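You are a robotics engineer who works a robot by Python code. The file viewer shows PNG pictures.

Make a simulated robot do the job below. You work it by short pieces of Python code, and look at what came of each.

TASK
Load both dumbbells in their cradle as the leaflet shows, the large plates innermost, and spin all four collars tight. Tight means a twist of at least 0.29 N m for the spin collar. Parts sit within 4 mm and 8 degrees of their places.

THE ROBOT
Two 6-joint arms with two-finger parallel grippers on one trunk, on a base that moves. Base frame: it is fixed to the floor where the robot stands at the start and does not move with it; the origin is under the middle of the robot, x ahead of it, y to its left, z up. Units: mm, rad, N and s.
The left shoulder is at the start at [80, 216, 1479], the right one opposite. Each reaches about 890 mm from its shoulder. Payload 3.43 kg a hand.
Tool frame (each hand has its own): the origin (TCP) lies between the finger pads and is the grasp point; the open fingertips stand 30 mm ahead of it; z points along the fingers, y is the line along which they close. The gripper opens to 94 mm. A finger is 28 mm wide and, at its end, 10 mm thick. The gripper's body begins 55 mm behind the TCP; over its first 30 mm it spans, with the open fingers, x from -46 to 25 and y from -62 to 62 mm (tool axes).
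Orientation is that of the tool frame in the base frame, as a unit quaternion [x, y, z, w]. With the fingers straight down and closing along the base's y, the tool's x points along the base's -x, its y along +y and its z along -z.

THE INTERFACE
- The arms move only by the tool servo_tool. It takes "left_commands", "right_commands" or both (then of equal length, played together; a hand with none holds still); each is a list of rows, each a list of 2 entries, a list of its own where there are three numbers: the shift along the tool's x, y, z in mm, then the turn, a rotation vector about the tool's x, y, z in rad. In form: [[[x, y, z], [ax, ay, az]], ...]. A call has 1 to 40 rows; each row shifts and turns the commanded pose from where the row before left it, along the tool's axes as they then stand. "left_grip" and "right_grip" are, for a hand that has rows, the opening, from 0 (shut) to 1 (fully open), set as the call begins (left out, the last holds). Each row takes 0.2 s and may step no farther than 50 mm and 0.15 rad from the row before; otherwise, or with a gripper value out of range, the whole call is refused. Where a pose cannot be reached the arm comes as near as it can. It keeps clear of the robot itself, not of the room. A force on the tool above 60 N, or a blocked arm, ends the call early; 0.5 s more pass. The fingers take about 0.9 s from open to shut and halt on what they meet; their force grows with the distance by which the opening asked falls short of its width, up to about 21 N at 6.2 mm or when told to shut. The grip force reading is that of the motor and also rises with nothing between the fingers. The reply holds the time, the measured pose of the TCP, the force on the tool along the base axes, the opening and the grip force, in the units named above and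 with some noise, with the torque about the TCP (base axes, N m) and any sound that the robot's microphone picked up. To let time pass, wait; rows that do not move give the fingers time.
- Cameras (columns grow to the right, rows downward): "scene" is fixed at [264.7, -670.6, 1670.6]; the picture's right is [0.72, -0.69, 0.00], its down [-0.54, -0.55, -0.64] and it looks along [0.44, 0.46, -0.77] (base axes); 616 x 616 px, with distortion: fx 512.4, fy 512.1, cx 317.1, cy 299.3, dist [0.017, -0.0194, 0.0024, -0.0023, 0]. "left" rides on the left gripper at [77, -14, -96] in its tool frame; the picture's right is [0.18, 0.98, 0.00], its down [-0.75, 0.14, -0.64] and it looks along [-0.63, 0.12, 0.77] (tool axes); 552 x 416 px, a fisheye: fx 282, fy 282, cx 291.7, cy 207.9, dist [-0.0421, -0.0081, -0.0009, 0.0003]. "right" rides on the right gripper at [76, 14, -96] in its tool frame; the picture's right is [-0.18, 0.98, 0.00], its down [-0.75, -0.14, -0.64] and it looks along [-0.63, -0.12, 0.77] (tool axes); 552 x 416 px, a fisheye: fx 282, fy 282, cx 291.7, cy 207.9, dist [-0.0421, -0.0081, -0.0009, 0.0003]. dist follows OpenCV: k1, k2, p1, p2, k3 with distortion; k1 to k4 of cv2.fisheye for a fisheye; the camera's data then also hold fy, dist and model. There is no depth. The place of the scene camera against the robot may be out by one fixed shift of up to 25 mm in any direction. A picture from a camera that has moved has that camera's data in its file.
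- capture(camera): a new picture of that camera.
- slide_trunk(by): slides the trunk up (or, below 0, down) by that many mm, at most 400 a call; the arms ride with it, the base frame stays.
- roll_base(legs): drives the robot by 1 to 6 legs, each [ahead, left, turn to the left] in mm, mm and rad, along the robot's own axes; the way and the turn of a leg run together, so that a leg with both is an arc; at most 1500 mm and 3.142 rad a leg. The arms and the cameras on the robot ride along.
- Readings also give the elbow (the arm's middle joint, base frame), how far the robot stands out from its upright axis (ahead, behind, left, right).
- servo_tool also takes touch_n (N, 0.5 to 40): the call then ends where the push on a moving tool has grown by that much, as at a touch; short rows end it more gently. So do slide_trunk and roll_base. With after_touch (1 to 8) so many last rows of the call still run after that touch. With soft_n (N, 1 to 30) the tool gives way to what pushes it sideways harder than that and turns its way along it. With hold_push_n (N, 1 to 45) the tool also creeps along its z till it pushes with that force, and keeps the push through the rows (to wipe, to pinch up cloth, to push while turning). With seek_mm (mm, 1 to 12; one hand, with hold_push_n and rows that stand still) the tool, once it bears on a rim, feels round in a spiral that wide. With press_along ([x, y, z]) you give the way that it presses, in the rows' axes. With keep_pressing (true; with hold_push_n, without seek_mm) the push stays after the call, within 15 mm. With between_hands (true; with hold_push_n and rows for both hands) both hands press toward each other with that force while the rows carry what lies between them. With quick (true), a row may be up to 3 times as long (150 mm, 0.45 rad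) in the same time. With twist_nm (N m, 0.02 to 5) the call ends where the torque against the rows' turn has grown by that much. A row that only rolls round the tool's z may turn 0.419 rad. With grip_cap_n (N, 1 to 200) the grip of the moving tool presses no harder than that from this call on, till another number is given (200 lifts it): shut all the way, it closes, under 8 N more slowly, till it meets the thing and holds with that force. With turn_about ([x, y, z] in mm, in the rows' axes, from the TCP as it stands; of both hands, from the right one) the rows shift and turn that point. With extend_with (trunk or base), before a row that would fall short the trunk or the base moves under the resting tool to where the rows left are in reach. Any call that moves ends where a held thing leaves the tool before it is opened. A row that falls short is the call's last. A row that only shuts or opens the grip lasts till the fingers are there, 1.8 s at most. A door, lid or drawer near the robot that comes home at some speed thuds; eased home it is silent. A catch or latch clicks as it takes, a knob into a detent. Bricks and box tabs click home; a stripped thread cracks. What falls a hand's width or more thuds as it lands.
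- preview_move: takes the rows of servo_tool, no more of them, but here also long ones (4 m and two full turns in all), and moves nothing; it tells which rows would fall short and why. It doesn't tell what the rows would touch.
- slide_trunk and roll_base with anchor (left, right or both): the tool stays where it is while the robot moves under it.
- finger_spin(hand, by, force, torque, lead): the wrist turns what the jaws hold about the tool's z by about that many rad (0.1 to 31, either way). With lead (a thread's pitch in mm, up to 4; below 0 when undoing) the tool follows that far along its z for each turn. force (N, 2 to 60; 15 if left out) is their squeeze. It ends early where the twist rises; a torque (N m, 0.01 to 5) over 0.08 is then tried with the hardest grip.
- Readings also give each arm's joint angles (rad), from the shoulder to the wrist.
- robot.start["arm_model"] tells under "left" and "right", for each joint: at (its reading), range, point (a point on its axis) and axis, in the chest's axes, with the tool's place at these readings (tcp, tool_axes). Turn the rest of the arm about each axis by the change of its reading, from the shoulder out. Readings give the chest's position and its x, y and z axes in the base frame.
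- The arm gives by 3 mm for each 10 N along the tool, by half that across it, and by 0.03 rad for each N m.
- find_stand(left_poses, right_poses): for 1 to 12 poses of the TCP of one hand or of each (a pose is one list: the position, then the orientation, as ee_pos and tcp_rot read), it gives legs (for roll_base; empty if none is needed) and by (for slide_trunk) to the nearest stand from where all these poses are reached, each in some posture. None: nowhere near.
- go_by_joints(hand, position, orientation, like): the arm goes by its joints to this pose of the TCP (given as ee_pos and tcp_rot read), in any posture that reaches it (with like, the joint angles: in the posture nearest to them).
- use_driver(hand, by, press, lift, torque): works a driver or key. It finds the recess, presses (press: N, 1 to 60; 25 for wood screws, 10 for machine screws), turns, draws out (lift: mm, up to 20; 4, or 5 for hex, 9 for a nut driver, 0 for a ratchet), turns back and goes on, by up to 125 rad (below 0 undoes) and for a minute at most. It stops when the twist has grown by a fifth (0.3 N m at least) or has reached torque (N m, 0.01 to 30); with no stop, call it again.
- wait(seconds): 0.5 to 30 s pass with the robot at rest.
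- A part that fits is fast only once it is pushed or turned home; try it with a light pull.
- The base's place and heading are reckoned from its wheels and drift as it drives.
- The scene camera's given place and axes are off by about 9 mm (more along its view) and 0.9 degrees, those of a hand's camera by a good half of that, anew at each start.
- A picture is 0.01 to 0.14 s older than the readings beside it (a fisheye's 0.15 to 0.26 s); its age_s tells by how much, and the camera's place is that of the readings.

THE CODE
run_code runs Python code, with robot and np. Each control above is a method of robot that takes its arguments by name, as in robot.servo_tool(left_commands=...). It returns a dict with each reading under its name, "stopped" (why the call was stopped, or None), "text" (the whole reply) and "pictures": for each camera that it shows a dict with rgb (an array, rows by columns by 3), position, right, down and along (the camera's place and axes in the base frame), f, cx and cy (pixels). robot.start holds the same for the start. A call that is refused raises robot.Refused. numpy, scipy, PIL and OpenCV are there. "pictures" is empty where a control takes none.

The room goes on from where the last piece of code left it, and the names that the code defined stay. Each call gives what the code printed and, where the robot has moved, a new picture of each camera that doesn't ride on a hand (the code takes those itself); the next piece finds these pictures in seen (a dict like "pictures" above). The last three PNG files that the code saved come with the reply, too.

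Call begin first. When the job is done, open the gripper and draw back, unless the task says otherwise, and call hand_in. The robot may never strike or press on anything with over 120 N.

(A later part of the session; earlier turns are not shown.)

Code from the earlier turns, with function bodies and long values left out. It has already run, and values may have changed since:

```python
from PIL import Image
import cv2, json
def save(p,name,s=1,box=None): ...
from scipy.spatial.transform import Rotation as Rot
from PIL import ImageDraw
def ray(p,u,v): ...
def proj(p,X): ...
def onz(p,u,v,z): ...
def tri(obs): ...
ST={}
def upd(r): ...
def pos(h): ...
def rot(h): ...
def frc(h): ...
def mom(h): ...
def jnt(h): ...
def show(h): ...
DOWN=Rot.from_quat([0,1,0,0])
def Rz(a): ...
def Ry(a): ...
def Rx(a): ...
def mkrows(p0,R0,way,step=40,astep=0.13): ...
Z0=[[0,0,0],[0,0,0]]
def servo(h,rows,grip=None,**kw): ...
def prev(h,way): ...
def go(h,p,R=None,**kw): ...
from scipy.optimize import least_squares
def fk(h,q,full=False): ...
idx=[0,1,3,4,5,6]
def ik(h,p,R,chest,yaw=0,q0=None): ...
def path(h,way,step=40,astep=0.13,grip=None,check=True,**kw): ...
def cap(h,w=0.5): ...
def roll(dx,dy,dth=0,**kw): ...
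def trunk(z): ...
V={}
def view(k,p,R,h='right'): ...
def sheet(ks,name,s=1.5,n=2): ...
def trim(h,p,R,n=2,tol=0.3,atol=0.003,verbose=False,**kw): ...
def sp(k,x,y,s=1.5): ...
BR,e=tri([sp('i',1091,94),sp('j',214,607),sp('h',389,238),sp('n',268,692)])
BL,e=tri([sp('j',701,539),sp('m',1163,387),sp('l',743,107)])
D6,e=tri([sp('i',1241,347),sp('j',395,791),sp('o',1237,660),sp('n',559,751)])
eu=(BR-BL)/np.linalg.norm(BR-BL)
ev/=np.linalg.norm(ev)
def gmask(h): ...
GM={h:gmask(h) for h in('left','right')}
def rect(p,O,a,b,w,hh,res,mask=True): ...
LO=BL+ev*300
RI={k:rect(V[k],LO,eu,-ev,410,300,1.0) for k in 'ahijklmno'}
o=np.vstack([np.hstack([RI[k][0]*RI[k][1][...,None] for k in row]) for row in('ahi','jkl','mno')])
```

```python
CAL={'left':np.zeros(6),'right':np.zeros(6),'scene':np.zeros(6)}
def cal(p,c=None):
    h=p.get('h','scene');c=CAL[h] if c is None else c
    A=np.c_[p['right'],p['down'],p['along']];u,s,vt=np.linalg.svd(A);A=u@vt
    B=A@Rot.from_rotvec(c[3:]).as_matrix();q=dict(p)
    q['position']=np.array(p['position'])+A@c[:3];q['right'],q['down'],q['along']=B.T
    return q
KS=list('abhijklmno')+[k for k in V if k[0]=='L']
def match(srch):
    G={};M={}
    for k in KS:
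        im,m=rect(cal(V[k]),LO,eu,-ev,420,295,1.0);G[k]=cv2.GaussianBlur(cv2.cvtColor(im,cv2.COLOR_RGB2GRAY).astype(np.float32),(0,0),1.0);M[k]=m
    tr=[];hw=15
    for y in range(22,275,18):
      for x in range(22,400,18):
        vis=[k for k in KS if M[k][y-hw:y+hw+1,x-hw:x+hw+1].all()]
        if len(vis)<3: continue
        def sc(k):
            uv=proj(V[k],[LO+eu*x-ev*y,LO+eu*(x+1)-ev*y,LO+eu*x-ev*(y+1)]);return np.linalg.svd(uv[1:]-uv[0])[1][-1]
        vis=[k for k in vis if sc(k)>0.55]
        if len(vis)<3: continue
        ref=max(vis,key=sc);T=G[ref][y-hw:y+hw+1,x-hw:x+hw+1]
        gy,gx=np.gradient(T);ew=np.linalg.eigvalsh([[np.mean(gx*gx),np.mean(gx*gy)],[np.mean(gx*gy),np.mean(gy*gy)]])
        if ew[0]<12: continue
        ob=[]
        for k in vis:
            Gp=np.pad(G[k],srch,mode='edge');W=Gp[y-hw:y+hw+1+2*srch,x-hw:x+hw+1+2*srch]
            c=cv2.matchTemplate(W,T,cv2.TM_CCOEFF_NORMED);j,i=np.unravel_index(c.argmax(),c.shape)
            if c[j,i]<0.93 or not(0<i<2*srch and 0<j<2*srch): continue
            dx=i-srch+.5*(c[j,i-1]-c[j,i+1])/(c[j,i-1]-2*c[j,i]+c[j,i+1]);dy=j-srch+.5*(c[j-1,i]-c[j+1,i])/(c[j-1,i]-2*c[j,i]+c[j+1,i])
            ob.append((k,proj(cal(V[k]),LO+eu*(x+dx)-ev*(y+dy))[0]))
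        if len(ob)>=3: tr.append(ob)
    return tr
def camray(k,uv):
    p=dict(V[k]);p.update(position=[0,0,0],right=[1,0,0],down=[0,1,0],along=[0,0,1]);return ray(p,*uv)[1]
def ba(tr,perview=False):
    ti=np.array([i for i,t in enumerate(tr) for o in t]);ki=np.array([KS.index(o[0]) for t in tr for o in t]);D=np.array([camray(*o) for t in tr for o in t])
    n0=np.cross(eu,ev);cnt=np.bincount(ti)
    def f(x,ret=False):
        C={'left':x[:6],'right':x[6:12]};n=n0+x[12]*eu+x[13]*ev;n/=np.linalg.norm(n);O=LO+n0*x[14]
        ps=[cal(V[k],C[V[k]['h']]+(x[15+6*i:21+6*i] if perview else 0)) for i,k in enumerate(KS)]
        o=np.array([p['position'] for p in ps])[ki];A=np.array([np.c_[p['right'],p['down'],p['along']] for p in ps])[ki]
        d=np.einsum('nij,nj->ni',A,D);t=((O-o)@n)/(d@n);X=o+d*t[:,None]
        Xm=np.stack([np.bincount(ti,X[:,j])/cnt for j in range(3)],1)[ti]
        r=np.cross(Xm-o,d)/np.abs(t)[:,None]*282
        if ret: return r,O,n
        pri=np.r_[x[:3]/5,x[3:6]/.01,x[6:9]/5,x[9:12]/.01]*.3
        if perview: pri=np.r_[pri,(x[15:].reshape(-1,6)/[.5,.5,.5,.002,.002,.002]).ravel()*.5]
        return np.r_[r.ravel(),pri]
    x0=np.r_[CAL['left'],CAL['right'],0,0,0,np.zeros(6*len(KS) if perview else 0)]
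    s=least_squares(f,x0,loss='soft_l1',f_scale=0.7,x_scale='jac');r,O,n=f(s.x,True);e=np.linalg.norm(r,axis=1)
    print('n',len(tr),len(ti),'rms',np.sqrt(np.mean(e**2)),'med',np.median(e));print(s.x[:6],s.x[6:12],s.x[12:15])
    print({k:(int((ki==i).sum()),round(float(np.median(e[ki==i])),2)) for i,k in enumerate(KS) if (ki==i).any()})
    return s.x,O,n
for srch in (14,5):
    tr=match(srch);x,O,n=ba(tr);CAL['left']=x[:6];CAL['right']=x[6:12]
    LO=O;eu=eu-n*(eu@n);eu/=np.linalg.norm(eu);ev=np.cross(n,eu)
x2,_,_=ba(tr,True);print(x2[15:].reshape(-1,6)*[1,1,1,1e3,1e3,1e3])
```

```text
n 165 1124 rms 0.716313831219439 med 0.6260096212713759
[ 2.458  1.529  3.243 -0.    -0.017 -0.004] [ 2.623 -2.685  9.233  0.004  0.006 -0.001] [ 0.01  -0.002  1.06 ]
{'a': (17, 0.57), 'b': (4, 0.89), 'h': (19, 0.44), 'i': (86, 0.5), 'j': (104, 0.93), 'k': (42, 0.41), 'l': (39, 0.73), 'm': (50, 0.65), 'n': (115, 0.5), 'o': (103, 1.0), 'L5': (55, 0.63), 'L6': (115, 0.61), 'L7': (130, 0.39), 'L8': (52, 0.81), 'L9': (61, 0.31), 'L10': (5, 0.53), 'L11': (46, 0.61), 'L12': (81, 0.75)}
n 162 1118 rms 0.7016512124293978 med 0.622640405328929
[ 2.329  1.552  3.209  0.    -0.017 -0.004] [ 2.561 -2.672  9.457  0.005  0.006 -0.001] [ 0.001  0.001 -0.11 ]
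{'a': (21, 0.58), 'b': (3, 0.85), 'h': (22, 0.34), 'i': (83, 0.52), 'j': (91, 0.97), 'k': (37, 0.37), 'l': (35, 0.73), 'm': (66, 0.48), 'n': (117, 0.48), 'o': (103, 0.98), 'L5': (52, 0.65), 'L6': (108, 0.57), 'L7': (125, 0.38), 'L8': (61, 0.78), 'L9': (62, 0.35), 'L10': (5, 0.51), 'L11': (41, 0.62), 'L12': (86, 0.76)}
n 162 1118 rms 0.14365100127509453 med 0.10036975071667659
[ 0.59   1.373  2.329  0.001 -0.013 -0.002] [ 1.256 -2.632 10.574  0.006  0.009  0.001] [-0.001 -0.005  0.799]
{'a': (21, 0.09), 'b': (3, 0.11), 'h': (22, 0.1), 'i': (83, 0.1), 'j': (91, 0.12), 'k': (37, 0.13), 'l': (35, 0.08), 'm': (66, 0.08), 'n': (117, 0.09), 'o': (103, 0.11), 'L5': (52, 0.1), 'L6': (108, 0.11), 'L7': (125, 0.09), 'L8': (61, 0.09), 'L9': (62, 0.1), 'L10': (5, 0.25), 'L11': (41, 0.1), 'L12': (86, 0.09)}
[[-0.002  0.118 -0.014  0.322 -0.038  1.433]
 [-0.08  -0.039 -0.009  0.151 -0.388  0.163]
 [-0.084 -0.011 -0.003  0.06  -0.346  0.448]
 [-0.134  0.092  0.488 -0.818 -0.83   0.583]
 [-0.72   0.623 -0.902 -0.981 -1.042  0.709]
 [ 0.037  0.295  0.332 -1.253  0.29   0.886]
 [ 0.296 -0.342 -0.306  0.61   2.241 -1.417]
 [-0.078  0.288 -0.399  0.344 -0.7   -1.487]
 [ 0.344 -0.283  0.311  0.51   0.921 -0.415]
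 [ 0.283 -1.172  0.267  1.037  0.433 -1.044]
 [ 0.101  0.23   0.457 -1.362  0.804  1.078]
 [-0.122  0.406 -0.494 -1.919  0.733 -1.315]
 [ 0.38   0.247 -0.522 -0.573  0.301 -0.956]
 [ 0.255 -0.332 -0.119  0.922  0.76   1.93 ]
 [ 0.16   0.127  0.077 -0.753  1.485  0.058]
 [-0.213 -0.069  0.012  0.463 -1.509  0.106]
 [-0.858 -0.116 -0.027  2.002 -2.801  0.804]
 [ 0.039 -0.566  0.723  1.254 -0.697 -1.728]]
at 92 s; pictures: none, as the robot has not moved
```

```python
CH=[137,-152,1502];YAW=np.degrees(ST['robot x, y, heading'][2])
def jac_world(h,q,chest,yaw):
    P,A,pts=fk(h,q,True);J=[]
    for i in idx:
        q2=q.copy();q2[i]+=1e-4;P2,A2=fk(h,q2)
        w=Rot.from_matrix(A2@A.T).as_rotvec()/1e-4;J.append(np.r_[Rz(yaw).apply((P2-P)/1e-4),Rz(yaw).apply(w)])
    return np.array(J).T
JC={}
for k in V:
    p=V[k];h=p['h'];q,e=ik(h,p['tp'],p['tR'],CH,YAW,q0=[0,.5,0,1.5,0,-1.5,0]);p['q']=q
    J=jac_world(h,q,CH,YAW);A=np.c_[p['right'],p['down'],p['along']];rr=np.array(p['position'])-p['tp']
    JC[k]=np.r_[A.T@(J[:3]+np.cross(J[3:].T,rr).T),A.T@J[3:]]
    if e>1: print(k,e)
def ba2(tr):
    ti=np.array([i for i,t in enumerate(tr) for o in t]);ki=np.array([KS.index(o[0]) for t in tr for o in t]);D=np.array([camray(*o) for t in tr for o in t])
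    n0=np.cross(eu,ev);cnt=np.bincount(ti)
    def f(x,ret=False):
        C={'left':x[:6],'right':x[6:12]};Q={'left':x[15:21],'right':x[21:27]};n=n0+x[12]*eu+x[13]*ev;n/=np.linalg.norm(n);O=LO+n0*x[14]
        ps=[cal(V[k],C[V[k]['h']]+JC[k]@Q[V[k]['h']]) for i,k in enumerate(KS)]
        o=np.array([p['position'] for p in ps])[ki];A=np.array([np.c_[p['right'],p['down'],p['along']] for p in ps])[ki]
        d=np.einsum('nij,nj->ni',A,D);t=((O-o)@n)/(d@n);X=o+d*t[:,None]
        Xm=np.stack([np.bincount(ti,X[:,j])/cnt for j in range(3)],1)[ti]
        r=np.cross(Xm-o,d)/np.abs(t)[:,None]*282
        if ret: return r,O,n
        return np.r_[r.ravel(),np.r_[x[:3]/5,x[3:6]/.01,x[6:9]/5,x[9:12]/.01,x[15:]/.005]*2]
    x0=np.r_[CAL['left'],CAL['right'],np.zeros(15)]
    s=least_squares(f,x0,x_scale='jac');r,O,n=f(s.x,True);e=np.linalg.norm(r,axis=1)
    print('rms',np.sqrt(np.mean(e**2)),'med',np.median(e));print(s.x[:6],s.x[6:12],s.x[12:15]);print(s.x[15:]*1000)
    print({k:(round(float(np.median(e[ki==i])),2)) for i,k in enumerate(KS) if (ki==i).any()})
    return s.x
x3=ba2(tr)
```

```text
rms 0.5524184332793057 med 0.4787664863231277
[ 3.036  1.392  3.869  0.001 -0.016 -0.008] [ 1.362 -3.024  9.911  0.005  0.008  0.001] [-0.003  0.002 -2.608]
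[-3.189 -0.356 -0.954  1.296  2.239 -1.776  3.135  6.008 -7.804 -0.042 -3.879 -0.745]
{'a': 0.32, 'b': 0.61, 'h': 0.28, 'i': 0.61, 'j': 0.9, 'k': 0.36, 'l': 0.63, 'm': 0.33, 'n': 0.29, 'o': 0.71, 'L5': 0.53, 'L6': 0.39, 'L7': 0.25, 'L8': 0.42, 'L9': 0.51, 'L10': 0.71, 'L11': 0.47, 'L12': 0.55}
at 92 s; pictures: none, as the robot has not moved
```

```python
CAL['left']=(x[:6]+x2[:6])/2;CAL['right']=(x[6:12]+x2[6:12])/2
def sp(k,x,y,s=1.5): return (cal(V[k]),((x%828)+.5)/s-.5,((y%450)+.5)/s-.5)
print('teal7 hole',tri([sp('c',223,619),sp('d',1269,773),sp('f',1561,138)]))
print('purple3',tri([sp('c',100,556),sp('g',412,844),sp('f',1539,278)]))
print('barA far end',tri([sp('a',461,333),sp('b',1033,187),sp('c',440,752),sp('d',1465,594)]))
print('barB far end',tri([sp('a',369,343),sp('b',998,92),sp('c',349,702),sp('d',1385,672)]))
print('barA near end',tri([sp('b',1410,113),sp('c',678,502),sp('h',384,57)]))
print('barB near end',tri([sp('a',277,33),sp('d',1057,471),sp('e',182,63)]))
print('collar1',tri([sp('e',122,120),sp('f',1063,59),sp('d',977,463)]))
print('BR',tri([sp('i',1091,94),sp('j',214,607),sp('h',389,238),sp('n',268,692)]))
def top(k,x0,x1,y0,y1,z,res=0.5,grid=20):
    p=cal(V[k]) if isinstance(k,str) else cal(k)
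    im=rect(p,np.array([x0,y1,z]),np.array([1,0,0.]),np.array([0,-1,0.]),int((x1-x0)/res),int((y1-y0)/res),res,False)
    im=Image.fromarray(im);d=ImageDraw.Draw(im)
    for x in range(int(np.ceil(x0/grid))*grid,int(x1),grid):
        d.line([((x-x0)/res,0),((x-x0)/res,8)],fill='yellow');d.text(((x-x0)/res+2,8),str(x),fill='yellow')
        for y in range(int(np.ceil(y0/grid))*grid,int(y1),grid): d.point(((x-x0)/res,(y1-y)/res),fill='red')
    for y in range(int(np.ceil(y0/grid))*grid,int(y1),grid): d.line([(0,(y1-y)/res),(8,(y1-y)/res)],fill='yellow');d.text((10,(y1-y)/res),str(y),fill='yellow')
    return np.array(im)
save(np.vstack([np.hstack([top(k,660,1020,-340,-160,865) for k in r]) for r in('ab','cd')]),'a.png')
```

```text
teal7 hole (array([ 937.367, -412.641,  878.625]), array([1.489, 1.375, 1.112]))
purple3 (array([ 936.197, -539.206,  881.814]), array([0.758, 1.38 , 2.123]))
barA far end (array([ 962.754, -215.554,  859.517]), array([1.126, 1.697, 0.25 , 2.111]))
barB far end (array([ 962.013, -299.298,  857.838]), array([0.472, 0.296, 1.187, 1.686]))
barA near end (array([ 689.612, -208.328,  858.202]), array([3.763, 0.432, 3.359]))
barB near end (array([ 691.065, -292.352,  861.65 ]), array([3.011, 2.671, 1.235]))
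collar1 (array([ 601.616, -311.233,  844.492]), array([2.829, 2.196, 1.906]))
BR (array([ 820.676, -126.468,  824.89 ]), array([1.111, 1.674, 0.719, 1.476]))
at 92 s; pictures: a.png
```

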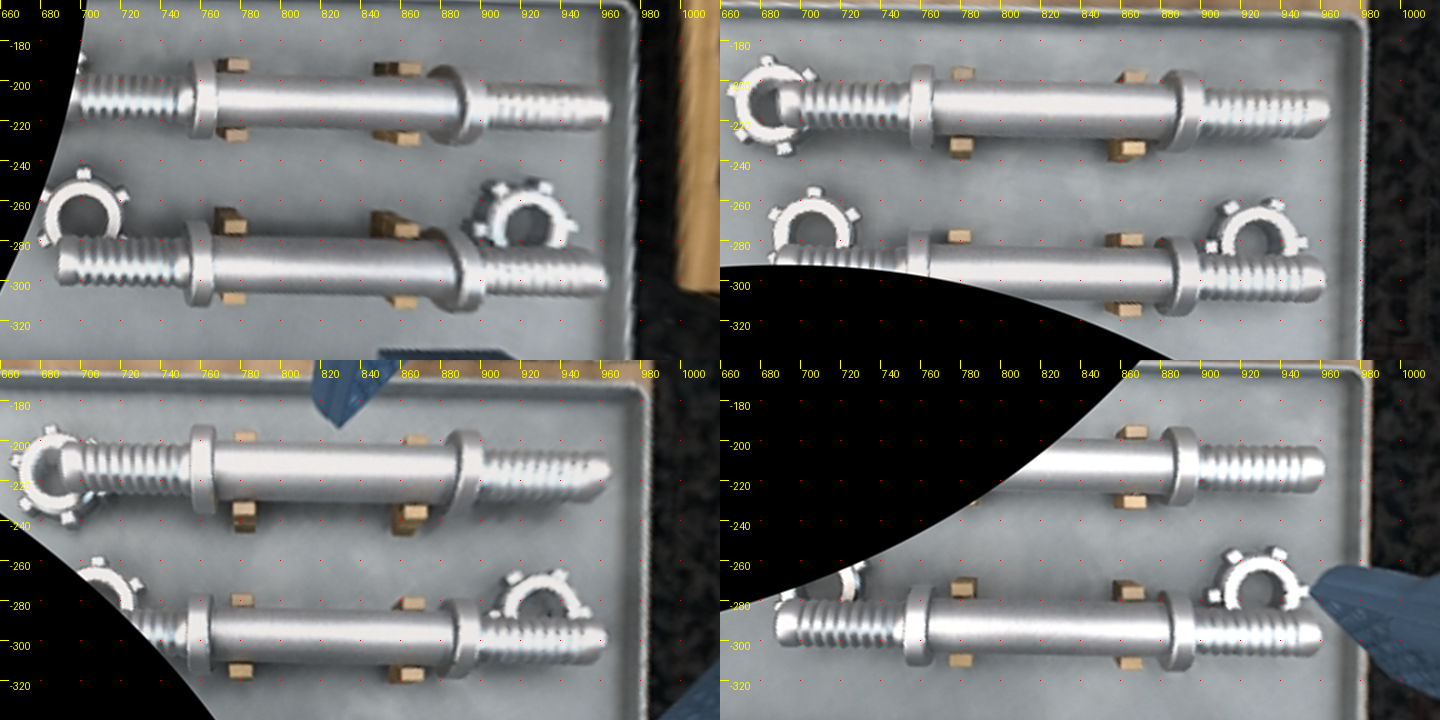

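```python
from scipy.ndimage import map_coordinates
def unit(v): v=np.array(v,float);return v/np.linalg.norm(v)
def basis(a):
    e1=unit(np.cross([0,0,1],a)) if abs(a[2])<.9 else unit(np.cross([0,1,0],a));return e1,np.cross(a,e1)
def hits(o,X,c,a,R,t,before=True):
    # does the ray o->X hit the cylinder (before X, or anywhere)
    D=X-o;s0=(o-c)@a;sd=D@a;sd=np.where(np.abs(sd)<1e-9,1e-9,sd);l1=(-t-s0)/sd;l2=(t-s0)/sd;lo=np.maximum(np.minimum(l1,l2),0);hi=np.maximum(l1,l2)
    if before: hi=np.minimum(hi,1)
    p0=(o-c)-s0*a;pd=D-sd[:,None]*a;l=np.clip(-(pd@p0)/np.sum(pd*pd,1),lo,np.maximum(hi,lo))
    return (hi>lo)&(np.linalg.norm(p0+l[:,None]*pd,axis=1)<R)
def edge(img,uv,nr,w):
    s=np.arange(-w,w+.01,.25);P=uv[:,None,:]+s[None,:,None]*nr[:,None,:]
    pr=np.stack([map_coordinates(img[...,c].astype(float),[P[...,1],P[...,0]],order=1,mode='nearest') for c in range(3)],-1)
    g=np.linalg.norm(pr[:,4:]-pr[:,:-4],axis=2);sg=s[2:-2];i=g.argmax(1);gm=g.max(1)
    wt=np.clip(g-.6*gm[:,None],0,None)*(np.abs(sg[None]-sg[i][:,None])<1.6);off=(wt*sg).sum(1)/np.maximum(wt.sum(1),1e-9)
    return off,gm*((i>0)&(i<len(sg)-1))
def chroma(img):
    f=img.astype(float);return f/(f.sum(2,keepdims=True)+40)*400
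def inmask(p,uv):
    ok=(uv[:,0]>3)&(uv[:,0]<p['rgb'].shape[1]-4)&(uv[:,1]>3)&(uv[:,1]<p['rgb'].shape[0]-4)
    if p.get('h') in GM:
        m=p.get('mask',GM[p['h']]);ok[ok]=m[uv[ok,1].astype(int),uv[ok,0].astype(int)]>0
    return ok
TH=np.linspace(0,2*np.pi,72,endpoint=False)
def ring(c,a,R,s,th):
    e1,e2=basis(a);N=np.cos(th)[:,None]*e1+np.sin(th)[:,None]*e2;return c+np.reshape(s,(-1,1))*a+R*N,N
def plate_obs(p,pl,others,w,zmin=852):
    c,a,R,t=pl['c'],pl['a'],pl['R'],pl['t'];o=np.array(p['position']);out=[]
    th=np.r_[TH,TH];sg=np.r_[np.ones(72),-np.ones(72)];X,N=ring(c,a,R,sg*t,th)
    side=np.sum((o-X)*N,1)>0;face=((o-X)@a)*sg>0;ok=(side!=face)&(X[:,2]>zmin)
    for q in others:
        if q is pl: continue
        ok&=~hits(o,X,q['c'],q['a'],q['R']+2,q['t']+1.5,q['k']!=pl['k'])
    uv=proj(p,X);tg=proj(p,ring(c,a,R,sg*t,th+.01)[0])-uv;nr=np.c_[tg[:,1],-tg[:,0]];nr/=np.linalg.norm(nr,axis=1)[:,None]
    ok&=inmask(p,uv)
    if ok.sum()==0: return None
    if 'chr' not in p: p['chr']=chroma(p['rgb'])
    off,g=edge(p['chr'],uv[ok],nr[ok],w);k=g>8
    return th[ok][k],sg[ok][k],(uv[ok]+off[:,None]*nr[ok])[k],nr[ok][k]
def fit_plate(ps,pl,others,free_size=False,ws=(7,4,3),zmin=852,aprior=0.03):
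    for w in ws:
        ob=[(p,plate_obs(p,pl,others,w,zmin)) for p in ps];ob=[(p,o) for p,o in ob if o is not None and len(o[0])>3]
        if not ob: return None
        e1,e2=basis(pl['a'])
        def un(x): return pl['c']+x[:3],unit(pl['a']+x[3]*e1+x[4]*e2),pl['R']+(x[5] if free_size else 0),pl['t']+(x[6] if free_size else 0)
        def f(x):
            c,a,R,t=un(x);return np.concatenate([np.sum((proj(p,ring(c,a,R,sg*t,th)[0])-uv)*nr,1) for p,(th,sg,uv,nr) in ob]+[x[3:5]/aprior,x[:3]/20,x[5:]/20])
        s=least_squares(f,np.zeros(7),loss='soft_l1',f_scale=.7);pl['c'],pl['a'],pl['R'],pl['t']=un(s.x)
    return len(ob),len(s.fun),float(np.median(np.abs(s.fun)))
def draw_cyl(p,cyls,s=2,col=(255,255,0)):
    im=cv2.resize(p['rgb'],None,fx=s,fy=s,interpolation=cv2.INTER_CUBIC)
    for q in cyls:
        for sg in(-1,1):
            X,_=ring(q['c'],q['a'],q['R'],np.full(72,sg*q['t']),TH)
            if ((X-p['position'])@p['along']).min()<0: continue
            for u,v in (proj(p,X)+.5)*s-.5: 
                if 0<=u<im.shape[1]-1 and 0<=v<im.shape[0]-1: im[int(round(v)),int(round(u))]=col
    return im
EX=unit([1,-0.024,0]);EY=np.cross([0,0,1],EX)
PL={}
for i in range(8): PL[f'T{i}']=dict(k='T',c=np.array([937.5,-412.6,879])-EX*52*(7-i),a=EX.copy(),R=50.,t=6.)
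for i in range(8):
    k='U' if i%2 else 'K'
    PL[f'{k}{i//2}']=dict(k=k,c=np.array([936.2,-539.2,886 if i%2 else 866])-EX*52*(7-i),a=EX.copy(),R=59. if i%2 else 38.,t=6.)
save(np.vstack([np.hstack([draw_cyl(cal(V[k]),PL.values(),1.5)[:450] for k in r]) for r in('cd','eg')]),'a.png')
```

```text
at 92 s; pictures: a.png
```

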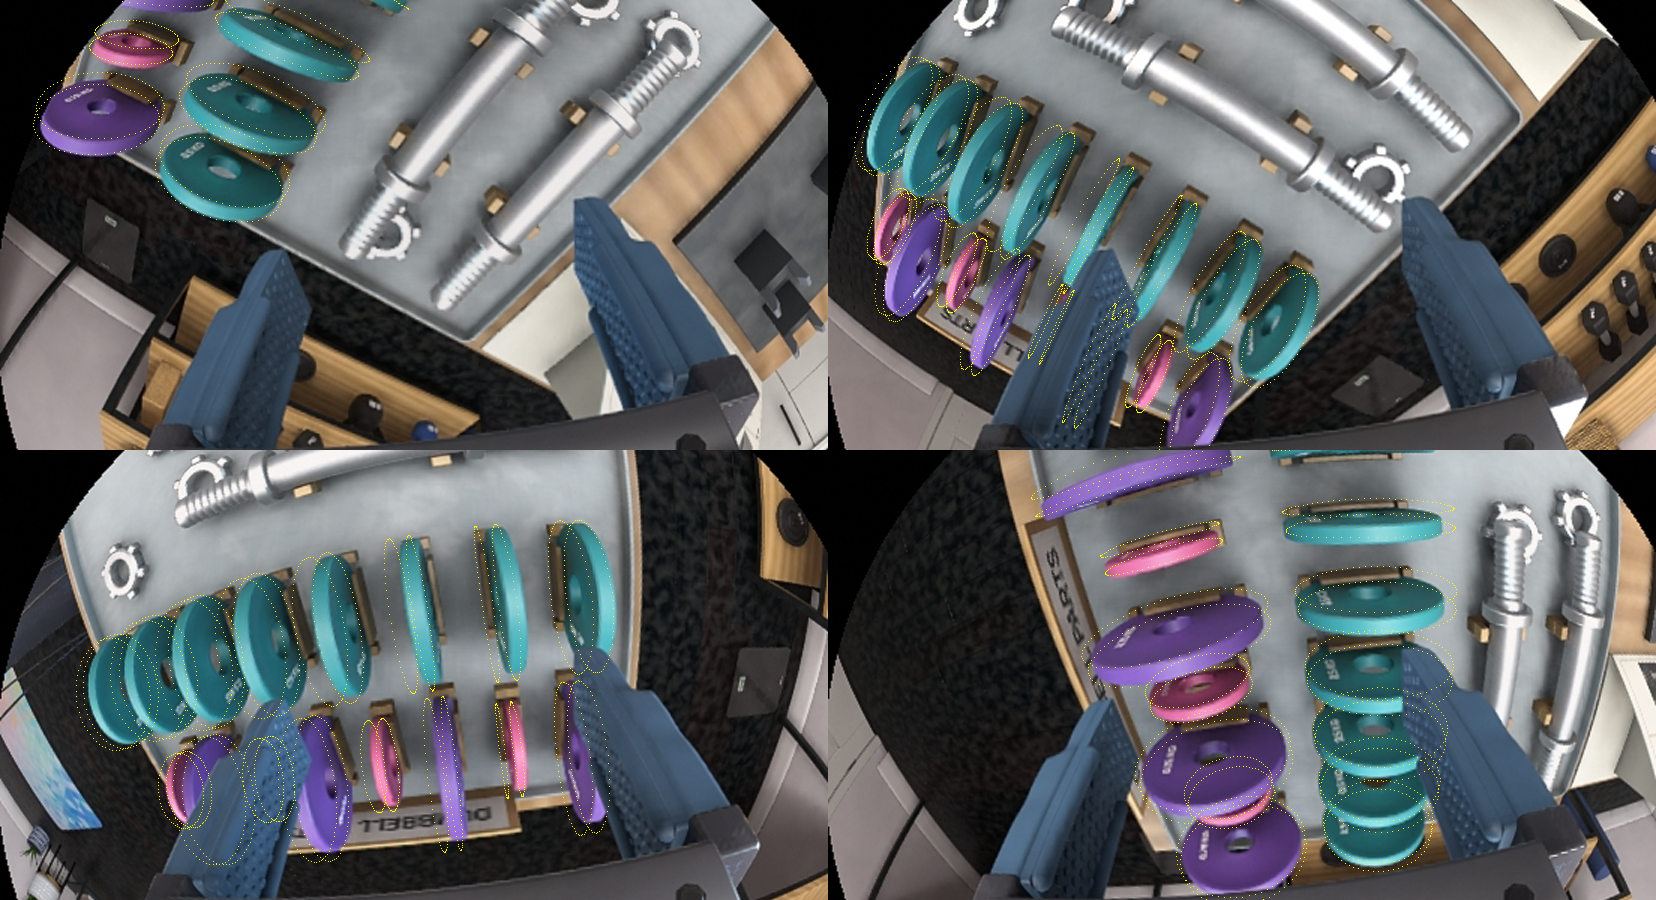

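```python
PS=[cal(V[k]) for k in 'acdefgh']
for n,q in PL.items():
    q['c']=q['c']+EX*4.5;q['R']={'T':47.5,'U':56,'K':37}[q['k']]
for it in range(2):
  for n,q in PL.items():
    r=fit_plate(PS,q,list(PL.values()),True,ws=(6,4,3) if it==0 else (3,2.5))
    if it: print(n,q['c'],q['a'],round(q['R'],2),round(q['t'],2),r)
save(np.vstack([np.hstack([draw_cyl(cal(V[k]),PL.values(),1.5)[:450] for k in r]) for r in('cf','eg')]),'a.png')
```

```text
T0 [ 578.948 -407.759  871.967] [ 0.992 -0.009  0.122] 48.04 1.05 (3, 100, 0.44095507547164536)
T1 [ 630.247 -408.906  870.297] [ 1.    -0.027  0.001] 47.48 4.96 (4, 93, 0.4910570515973645)
T2 [ 683.39  -409.139  872.94 ] [ 1.    -0.023 -0.004] 46.55 5.13 (5, 208, 0.4809211099278605)
T3 [ 735.704 -410.063  871.945] [ 1.    -0.02   0.004] 46.88 5.32 (6, 240, 0.4020309410965574)
T4 [ 787.858 -411.172  872.648] [ 1.    -0.025 -0.003] 46.67 5.46 (7, 201, 0.4777396269290032)
T5 [ 840.002 -411.799  873.99 ] [ 1.    -0.022 -0.004] 46.68 4.98 (7, 206, 0.5628062799956773)
T6 [ 891.902 -413.27   872.515] [ 0.998 -0.044 -0.049] 47.86 2.91 (7, 200, 0.3654809396711579)
T7 [ 944.547 -414.7    873.517] [ 1.    -0.021 -0.018] 48.12 3.25 (6, 239, 0.5801461767450485)
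K0 [ 576.917 -531.125  864.805] [0.998 0.065 0.021] 37.0 0.47 (3, 77, 0.18524194601174698)
U0 [ 628.835 -533.82   880.963] [ 1.    -0.014  0.   ] 55.77 5.58 (4, 156, 0.38778824682337837)
K1 [ 680.435 -533.546  864.268] [ 1.    -0.019 -0.01 ] 34.23 5.23 (4, 149, 0.3075890242472711)
U1 [ 732.68  -535.736  881.56 ] [ 1.    -0.021 -0.003] 54.18 6.06 (5, 218, 0.34713916154990554)
K2 [ 784.7   -536.485  862.655] [ 1.    -0.02  -0.011] 35.87 4.95 (4, 174, 0.2953434814590107)
U2 [ 837.591 -537.883  880.702] [ 1.    -0.026  0.001] 54.77 6.27 (4, 146, 0.35462557687754953)
K3 [ 889.576 -538.54   863.837] [ 0.999 -0.051 -0.011] 35.77 3.72 (6, 191, 0.46022022554787173)
U3 [ 941.934 -540.622  881.098] [ 0.999 -0.046 -0.027] 55.79 4.3 (6, 164, 0.420928711855152)
at 92 s; pictures: a.png
```

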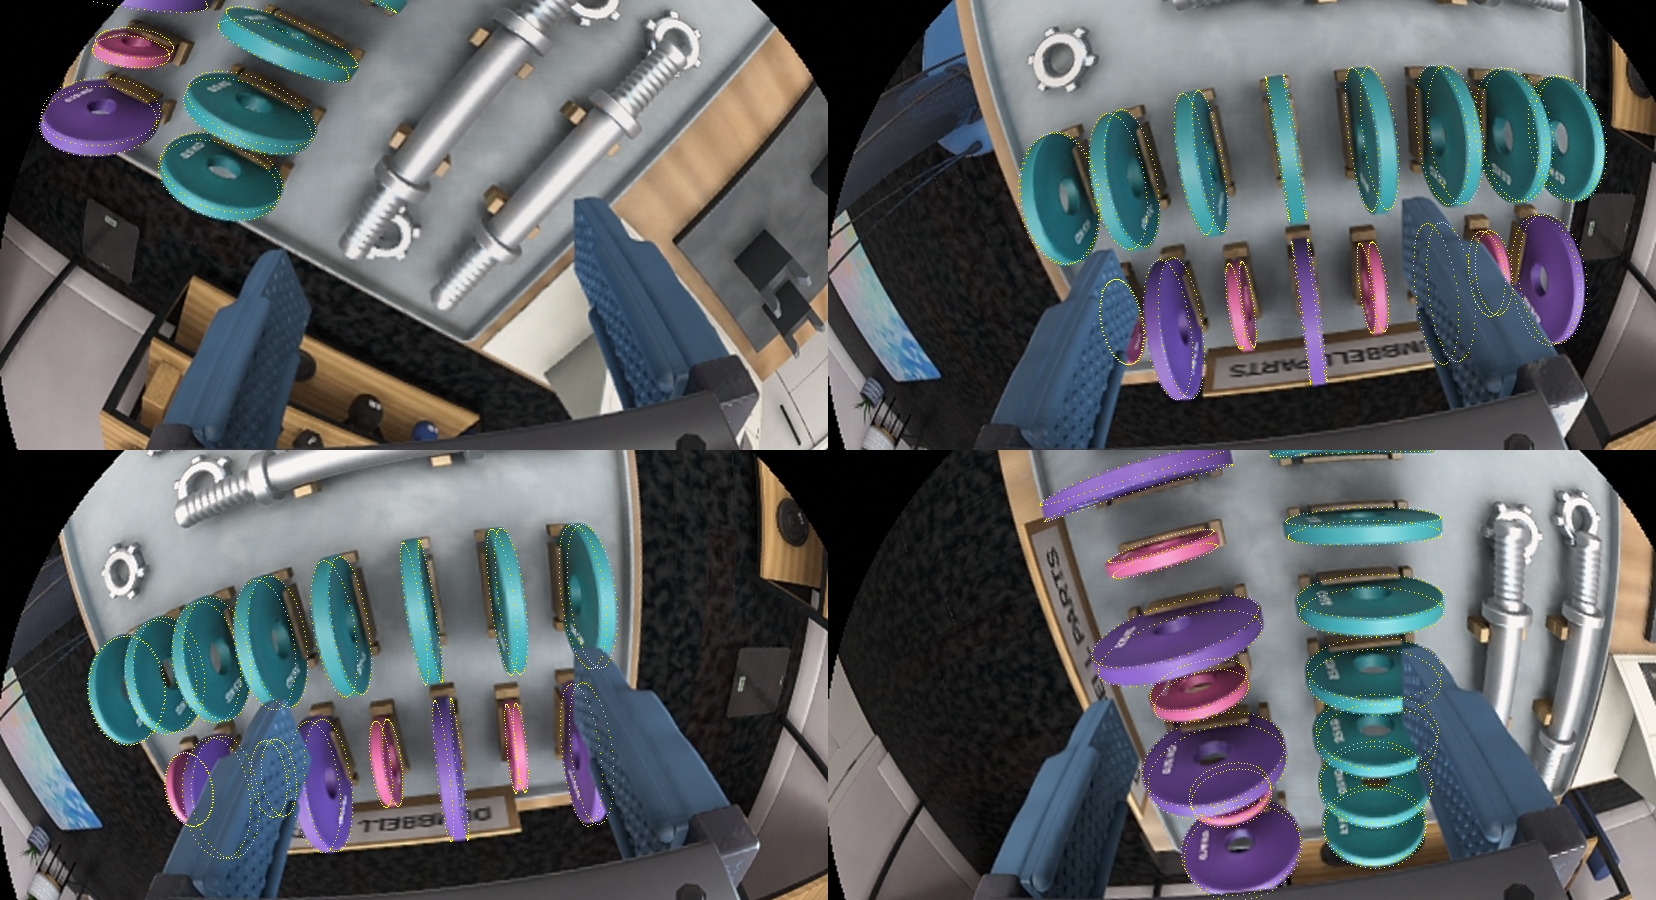

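```python
EX=unit([1,-0.021,0]);EY=np.cross([0,0,1],EX)
def face(k,n,sg,res=0.25,w=130):
    q=PL[n];p=cal(V[k]);O=q['c']+sg*6*EX+EY*w/2+np.array([0,0,w/2])
    im=rect(p,O,-EY,np.array([0,0,-1.]),int(w/res),int(w/res),res,False);c=int(w/2/res)
    for r in(13,q['R']):
        for t in TH: im[int(c+r/res*np.sin(t)),int(c+r/res*np.cos(t))]=(255,255,0)
    return im
save(np.hstack([face('c','T7',-1),face('c','U3',-1),face('g','U2',-1)]),'a.png')
save(np.vstack([np.hstack([top(k,550,800,-20,150,915) for k in r]) for r in(['l','m','k'],['L9','L10','L11'])]),'b.png')
```

```text
at 92 s; pictures: a.png, b.png
```

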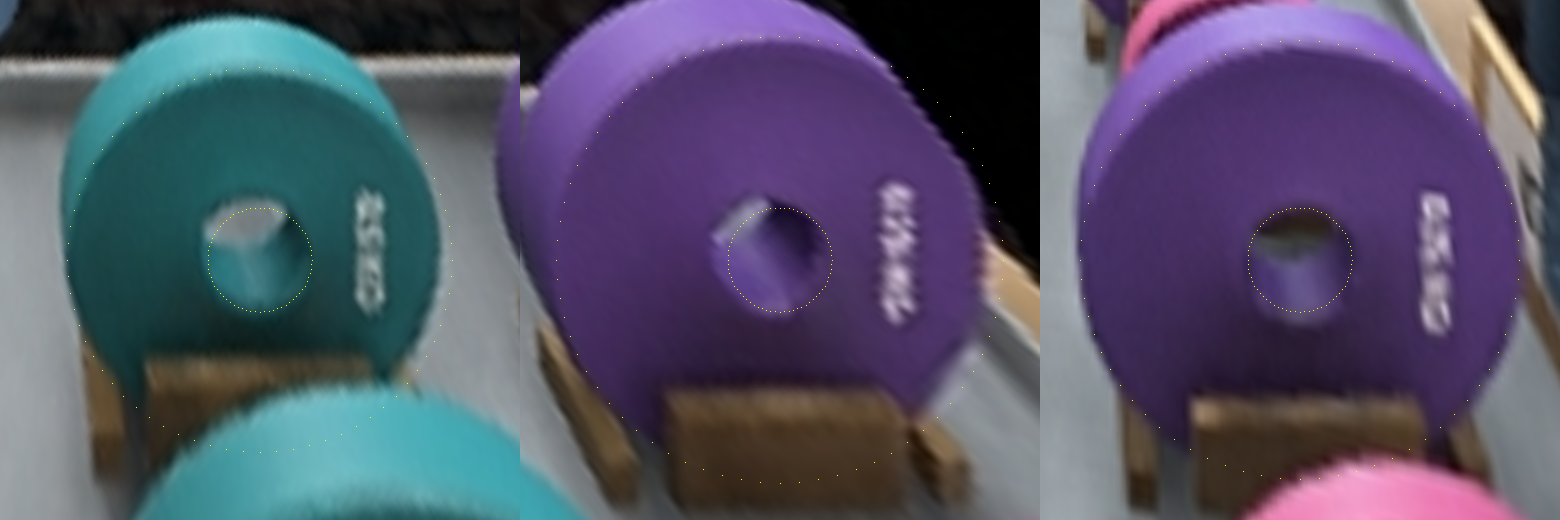

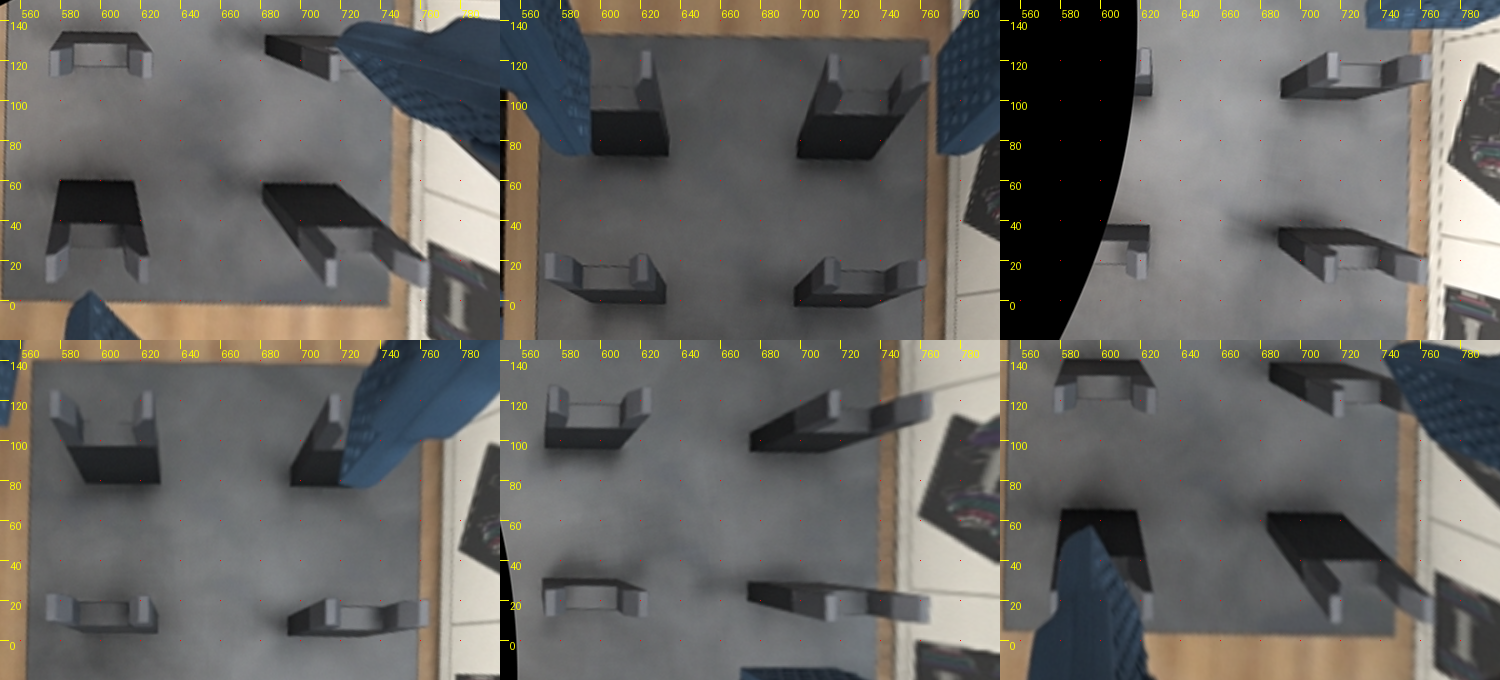

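```python
def ptrim(h,p,n=3,tol=0.5,g=0.8,**kw):
    for i in range(n):
        d=np.array(p,float)-pos(h)
        if np.linalg.norm(d)<tol:break
        r=servo(h,[[rot(h).inv().apply(d*g).tolist(),[0,0,0]],Z0],**kw)
        if r['stopped']: print('trim stop',r['stopped']);break
    return np.array(p,float)-pos(h)
def grip(h,mm,n=1,**kw):
    return servo(h,[Z0]*n,float(np.clip(mm/94,0,1)),**kw)
RB=Rz(-1.3)*DOWN
go('right',[826.5,-212.3,935],RB,grip=52/94);print(ptrim('right',[826.5,-212.3,935]));show('right')
V['p']=cap('right');save(V['p'],'a.png',2);save(top('p',660,1020,-340,-160,860),'b.png')
```

```text
[1.  1.5 0.3]
t=95.6 right p [ 825.5 -213.8  934.7] z [ 0.004  0.002 -1.   ] y [0.024 1.    0.002] F [ 0.2 -0.7  0.4] M [0.02 0.02 0.01] gap 51.6 gf 0.0 stop None
at 96 s; pictures: scene, a.png, b.png
```

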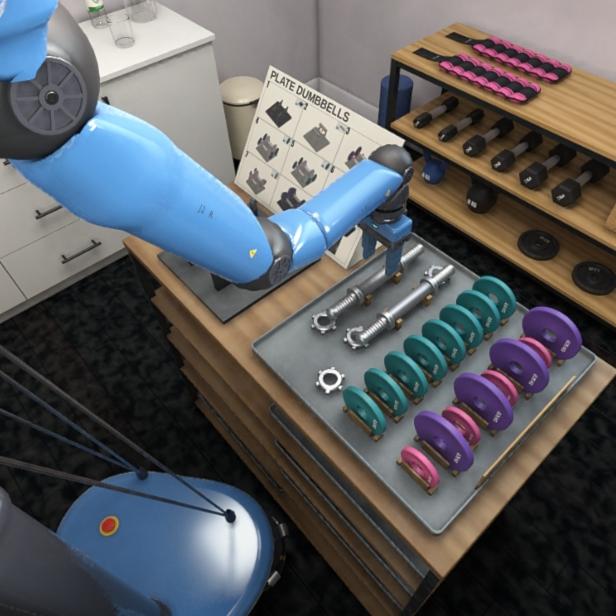

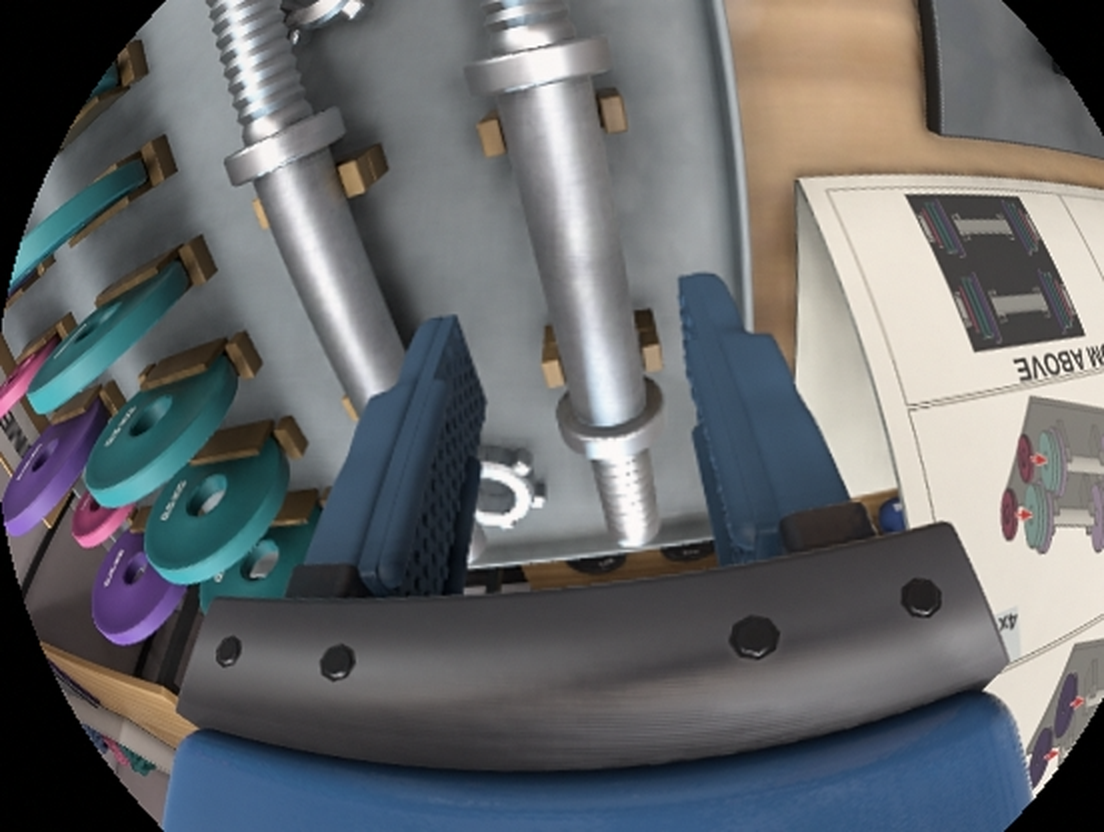

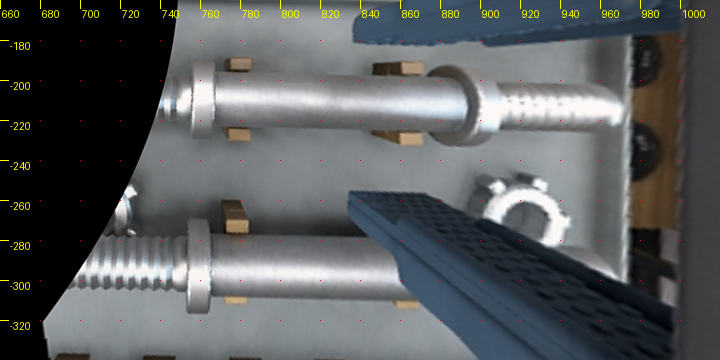

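```python
p0=pos('right');q0=jnt('right')
for d in [0,0,.5,.5,.5,.5,.5,.5,-.5,-.5,-.5,-.5,-.5,-.5,0,5,-5,-5,5]:
    servo('right',[[[0,d,0],[0,0,0]],Z0]);print(d,pos('right')-p0,((jnt('right')-q0)*1000)[idx].round(),ST['chest position'])
```

```text
0 [-0.1  0.   0. ] [0. 0. 0. 0. 0. 0.] [137.1, -152.5, 1500.8]
0 [-0.1  0.  -0.1] [0. 0. 0. 0. 0. 0.] [137.1, -152.5, 1500.8]
0.5 [0.4 0.9 1.2] [-2.  0.  0.  0.  0.  1.] [137.2, -152.4, 1500.8]
0.5 [0.3 0.8 1.1] [-2.  0.  0.  0.  0.  1.] [137.1, -152.4, 1500.8]
0.5 [1.3 2.2 0. ] [-6.  2. -3.  0.  2.  5.] [137.1, -152.5, 1500.8]
0.5 [1.3 2.1 0.1] [-4.  2. -3.  0.  2.  3.] [137.1, -152.5, 1500.8]
0.5 [ 1.5  2.2 -0.4] [-4.  3. -7.  0.  4.  3.] [137.1, -152.5, 1500.8]
0.5 [1.2 3.7 0.3] [-7.  2. -2.  0.  0.  7.] [137.1, -152.4, 1500.8]
-0.5 [1.1 3.6 0.1] [-6.  2. -2.  0.  0.  5.] [137.2, -152.5, 1500.8]
-0.5 [3.  2.6 0. ] [-6.  5. -9.  0.  4.  5.] [137.1, -152.5, 1500.8]
-0.5 [ 2.1  2.9 -0.1] [-4.  2. -3.  0.  0.  3.] [137.1, -152.5, 1500.8]
-0.5 [ 2.1  3.  -0.3] [-4.  2. -3.  0.  0.  3.] [137.2, -152.4, 1500.8]
-0.5 [1.7 0.7 1.1] [ 0.  2. -2.  0. -1.  0.] [137.2, -152.4, 1500.8]
-0.5 [1.6 0.7 1. ] [ 0.  2. -2.  0. -1.  0.] [137.1, -152.4, 1500.8]
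0 [1.6 0.7 1. ] [ 0.  2. -2.  0. -1.  0.] [137.1, -152.5, 1500.8]
5 [ 1.1  4.8 -0.1] [-11.   3.  -7.   0.   2.  10.] [137.1, -152.3, 1500.8]
-5 [ 1.5 -1.1 -1.2] [ 1.  2. -3.  0.  2. -2.] [137.1, -152.6, 1500.8]
-5 [ 2.2 -3.8 -0.1] [ 10.   0.   0.   0.   0. -11.] [137.1, -152.4, 1500.8]
5 [1.9 1.3 1.1] [ 0.  2. -3.  0.  0.  0.] [137.2, -152.3, 1500.8]
at 106 s; pictures: scene
```

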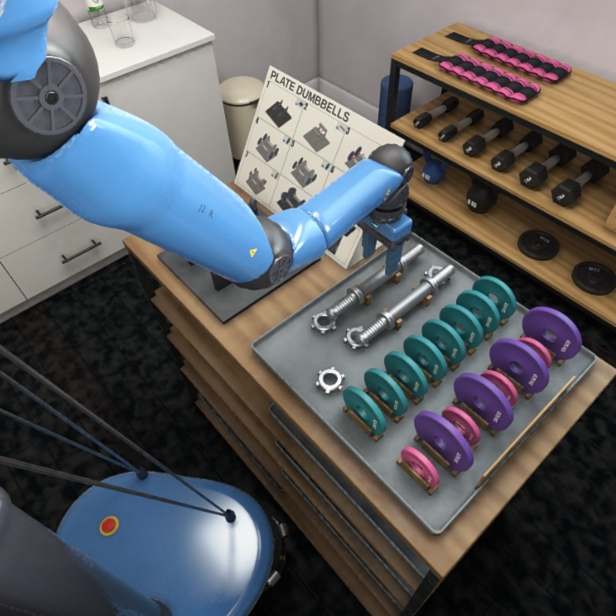

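```python
CP={};CR={};CN={}
def reset(h): CP[h]=pos(h);CR[h]=rot(h);CN[h]=1
for h in('left','right'):reset(h)
def servo(h,rows,grip=None,filt=True,**kw):
    a={h+'_commands':rows}
    if grip is not None:a[h+'_grip']=grip
    r=upd(robot.servo_tool(**a,**kw))
    if r['stopped'] or any(k in kw for k in('soft_n','hold_push_n','turn_about','extend_with')): reset(h);return r
    mv=0
    for s,t in rows:
        CP[h]=CP[h]+CR[h].apply(s);CR[h]=CR[h]*Rot.from_rotvec(t);mv+=np.linalg.norm(s)+100*np.linalg.norm(t)
    if np.linalg.norm(CP[h]-pos(h))>6: print('  off by',pos(h)-CP[h]);reset(h)
    elif mv>0 and filt:
        CN[h]+=1;k=max(1/CN[h],0.25);CP[h]=CP[h]+k*(pos(h)-CP[h]);CR[h]=CR[h]*Rot.from_rotvec(k*(CR[h].inv()*rot(h)).as_rotvec())
    return r
def path(h,way,step=40,astep=0.13,grip=None,check=True,**kw):
    rows=mkrows(CP[h],CR[h],way,step,astep)
    if check:
        t=robot.preview_move(**{h+'_commands':mkrows(CP[h],CR[h],way,60,0.2)[:40]})['text']
        if not t.startswith('every row is in reach'): raise RuntimeError(t)
    for i in range(0,len(rows),40):
        r=servo(h,rows[i:i+40],grip,**kw)
        if r['stopped']: print('STOPPED',r['stopped']);break
    return r
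def trunk(z):
    by=z-ST['chest position'][2]
    if abs(by)<3:return
    p0={h:pos(h) for h in CP}
    r=upd(robot.slide_trunk(by=float(by)))
    if r['stopped']:print('trunk',r['stopped'])
    for h in CP: CP[h]=CP[h]+pos(h)-p0[h]
def meanf(h,s=0.6):
    r=upd(robot.wait(seconds=s));return np.array(r[h+'_mean force'])
go('right',[826.5,-210.5,900],RB,touch_n=6);show('right')
go('right',[826.5,-210.5,872],RB,touch_n=6);show('right')
print(meanf('right'))
r=grip('right',0);show('right');print(meanf('right'))
V['q']=cap('right');save(V['q'],'a.png',2)
```

```text
t=108.2 right p [ 827.3 -208.8  899.1] z [-0.002 -0.006 -1.   ] y [ 0.024  1.    -0.006] F [0.3 0.7 0.2] M [ 0.01 -0.01 -0.01] gap 51.6 gf 0.1 stop None
t=109.6 right p [ 826.2 -212.5  873. ] z [ 0.002  0.002 -1.   ] y [0.016 1.    0.002] F [ 0.6 -0.4 -0.7] M [0.02 0.01 0.  ] gap 51.6 gf 0.1 stop None
[ 0.16 -0.27 -0.02]
t=111.3 right p [ 826.2 -212.9  871.9] z [ 0.002  0.002 -1.   ] y [0.018 1.    0.002] F [ 2.2 -0.2  1.6] M [ 0.06  0.03 -0.03] gap 28.0 gf 20.8 stop None
[1.39 0.37 1.82]
at 112 s; pictures: scene, a.png
```

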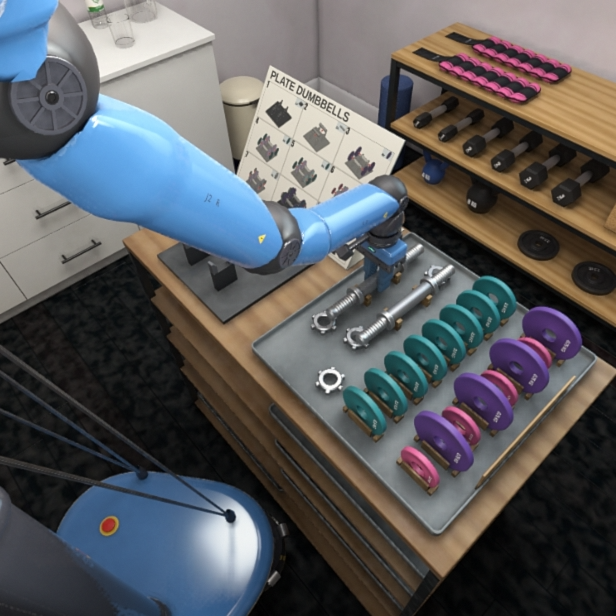

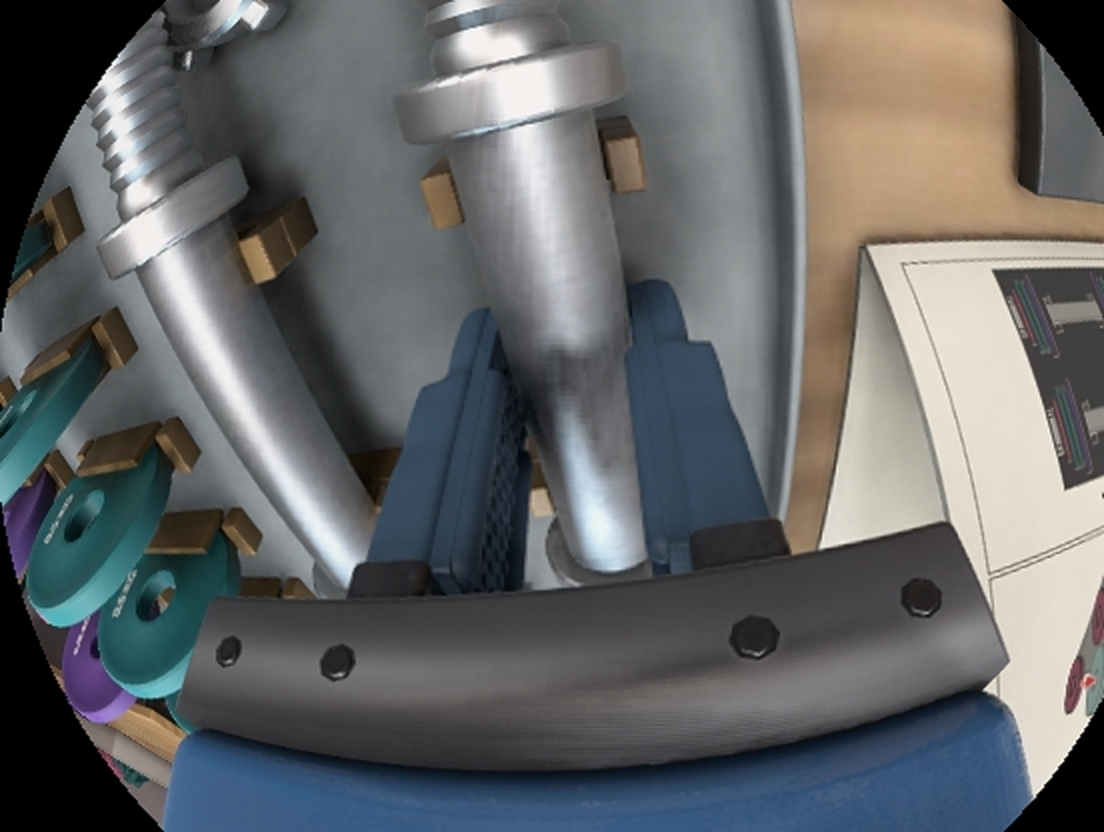

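```python
go('right',[826.5,-210.5,905],RB,step=10);print(meanf('right'));show('right')
RC=Rz(89.2)*DOWN
path('right',[([826.5,-210.5,975],RB),([740,-200,985],RB),([720,-120,985],RC),([739,65.3,975],RC)],step=20,astep=0.08)
print(meanf('right'));show('right')
V['r']=cap('right');save(V['r'],'a.png',2)
```

```text
[  0.13  -0.49 -12.62]
t=114.9 right p [ 825.7 -211.2  904.8] z [-0.004  0.    -1.   ] y [ 0.026  1.    -0.   ] F [  1.3  -0.4 -12.9] M [0.01 0.05 0.02] gap 28.0 gf 20.8 stop None
[ -0.29   0.16 -11.79]
t=124.3 right p [736.8  65.3 973.5] z [-0.006  0.    -1.   ] y [-1.     0.017  0.006] F [  1.   -0.6 -12.3] M [-0.01 -0.01  0.  ] gap 28.0 gf 21.0 stop None
at 125 s; pictures: scene, a.png
```

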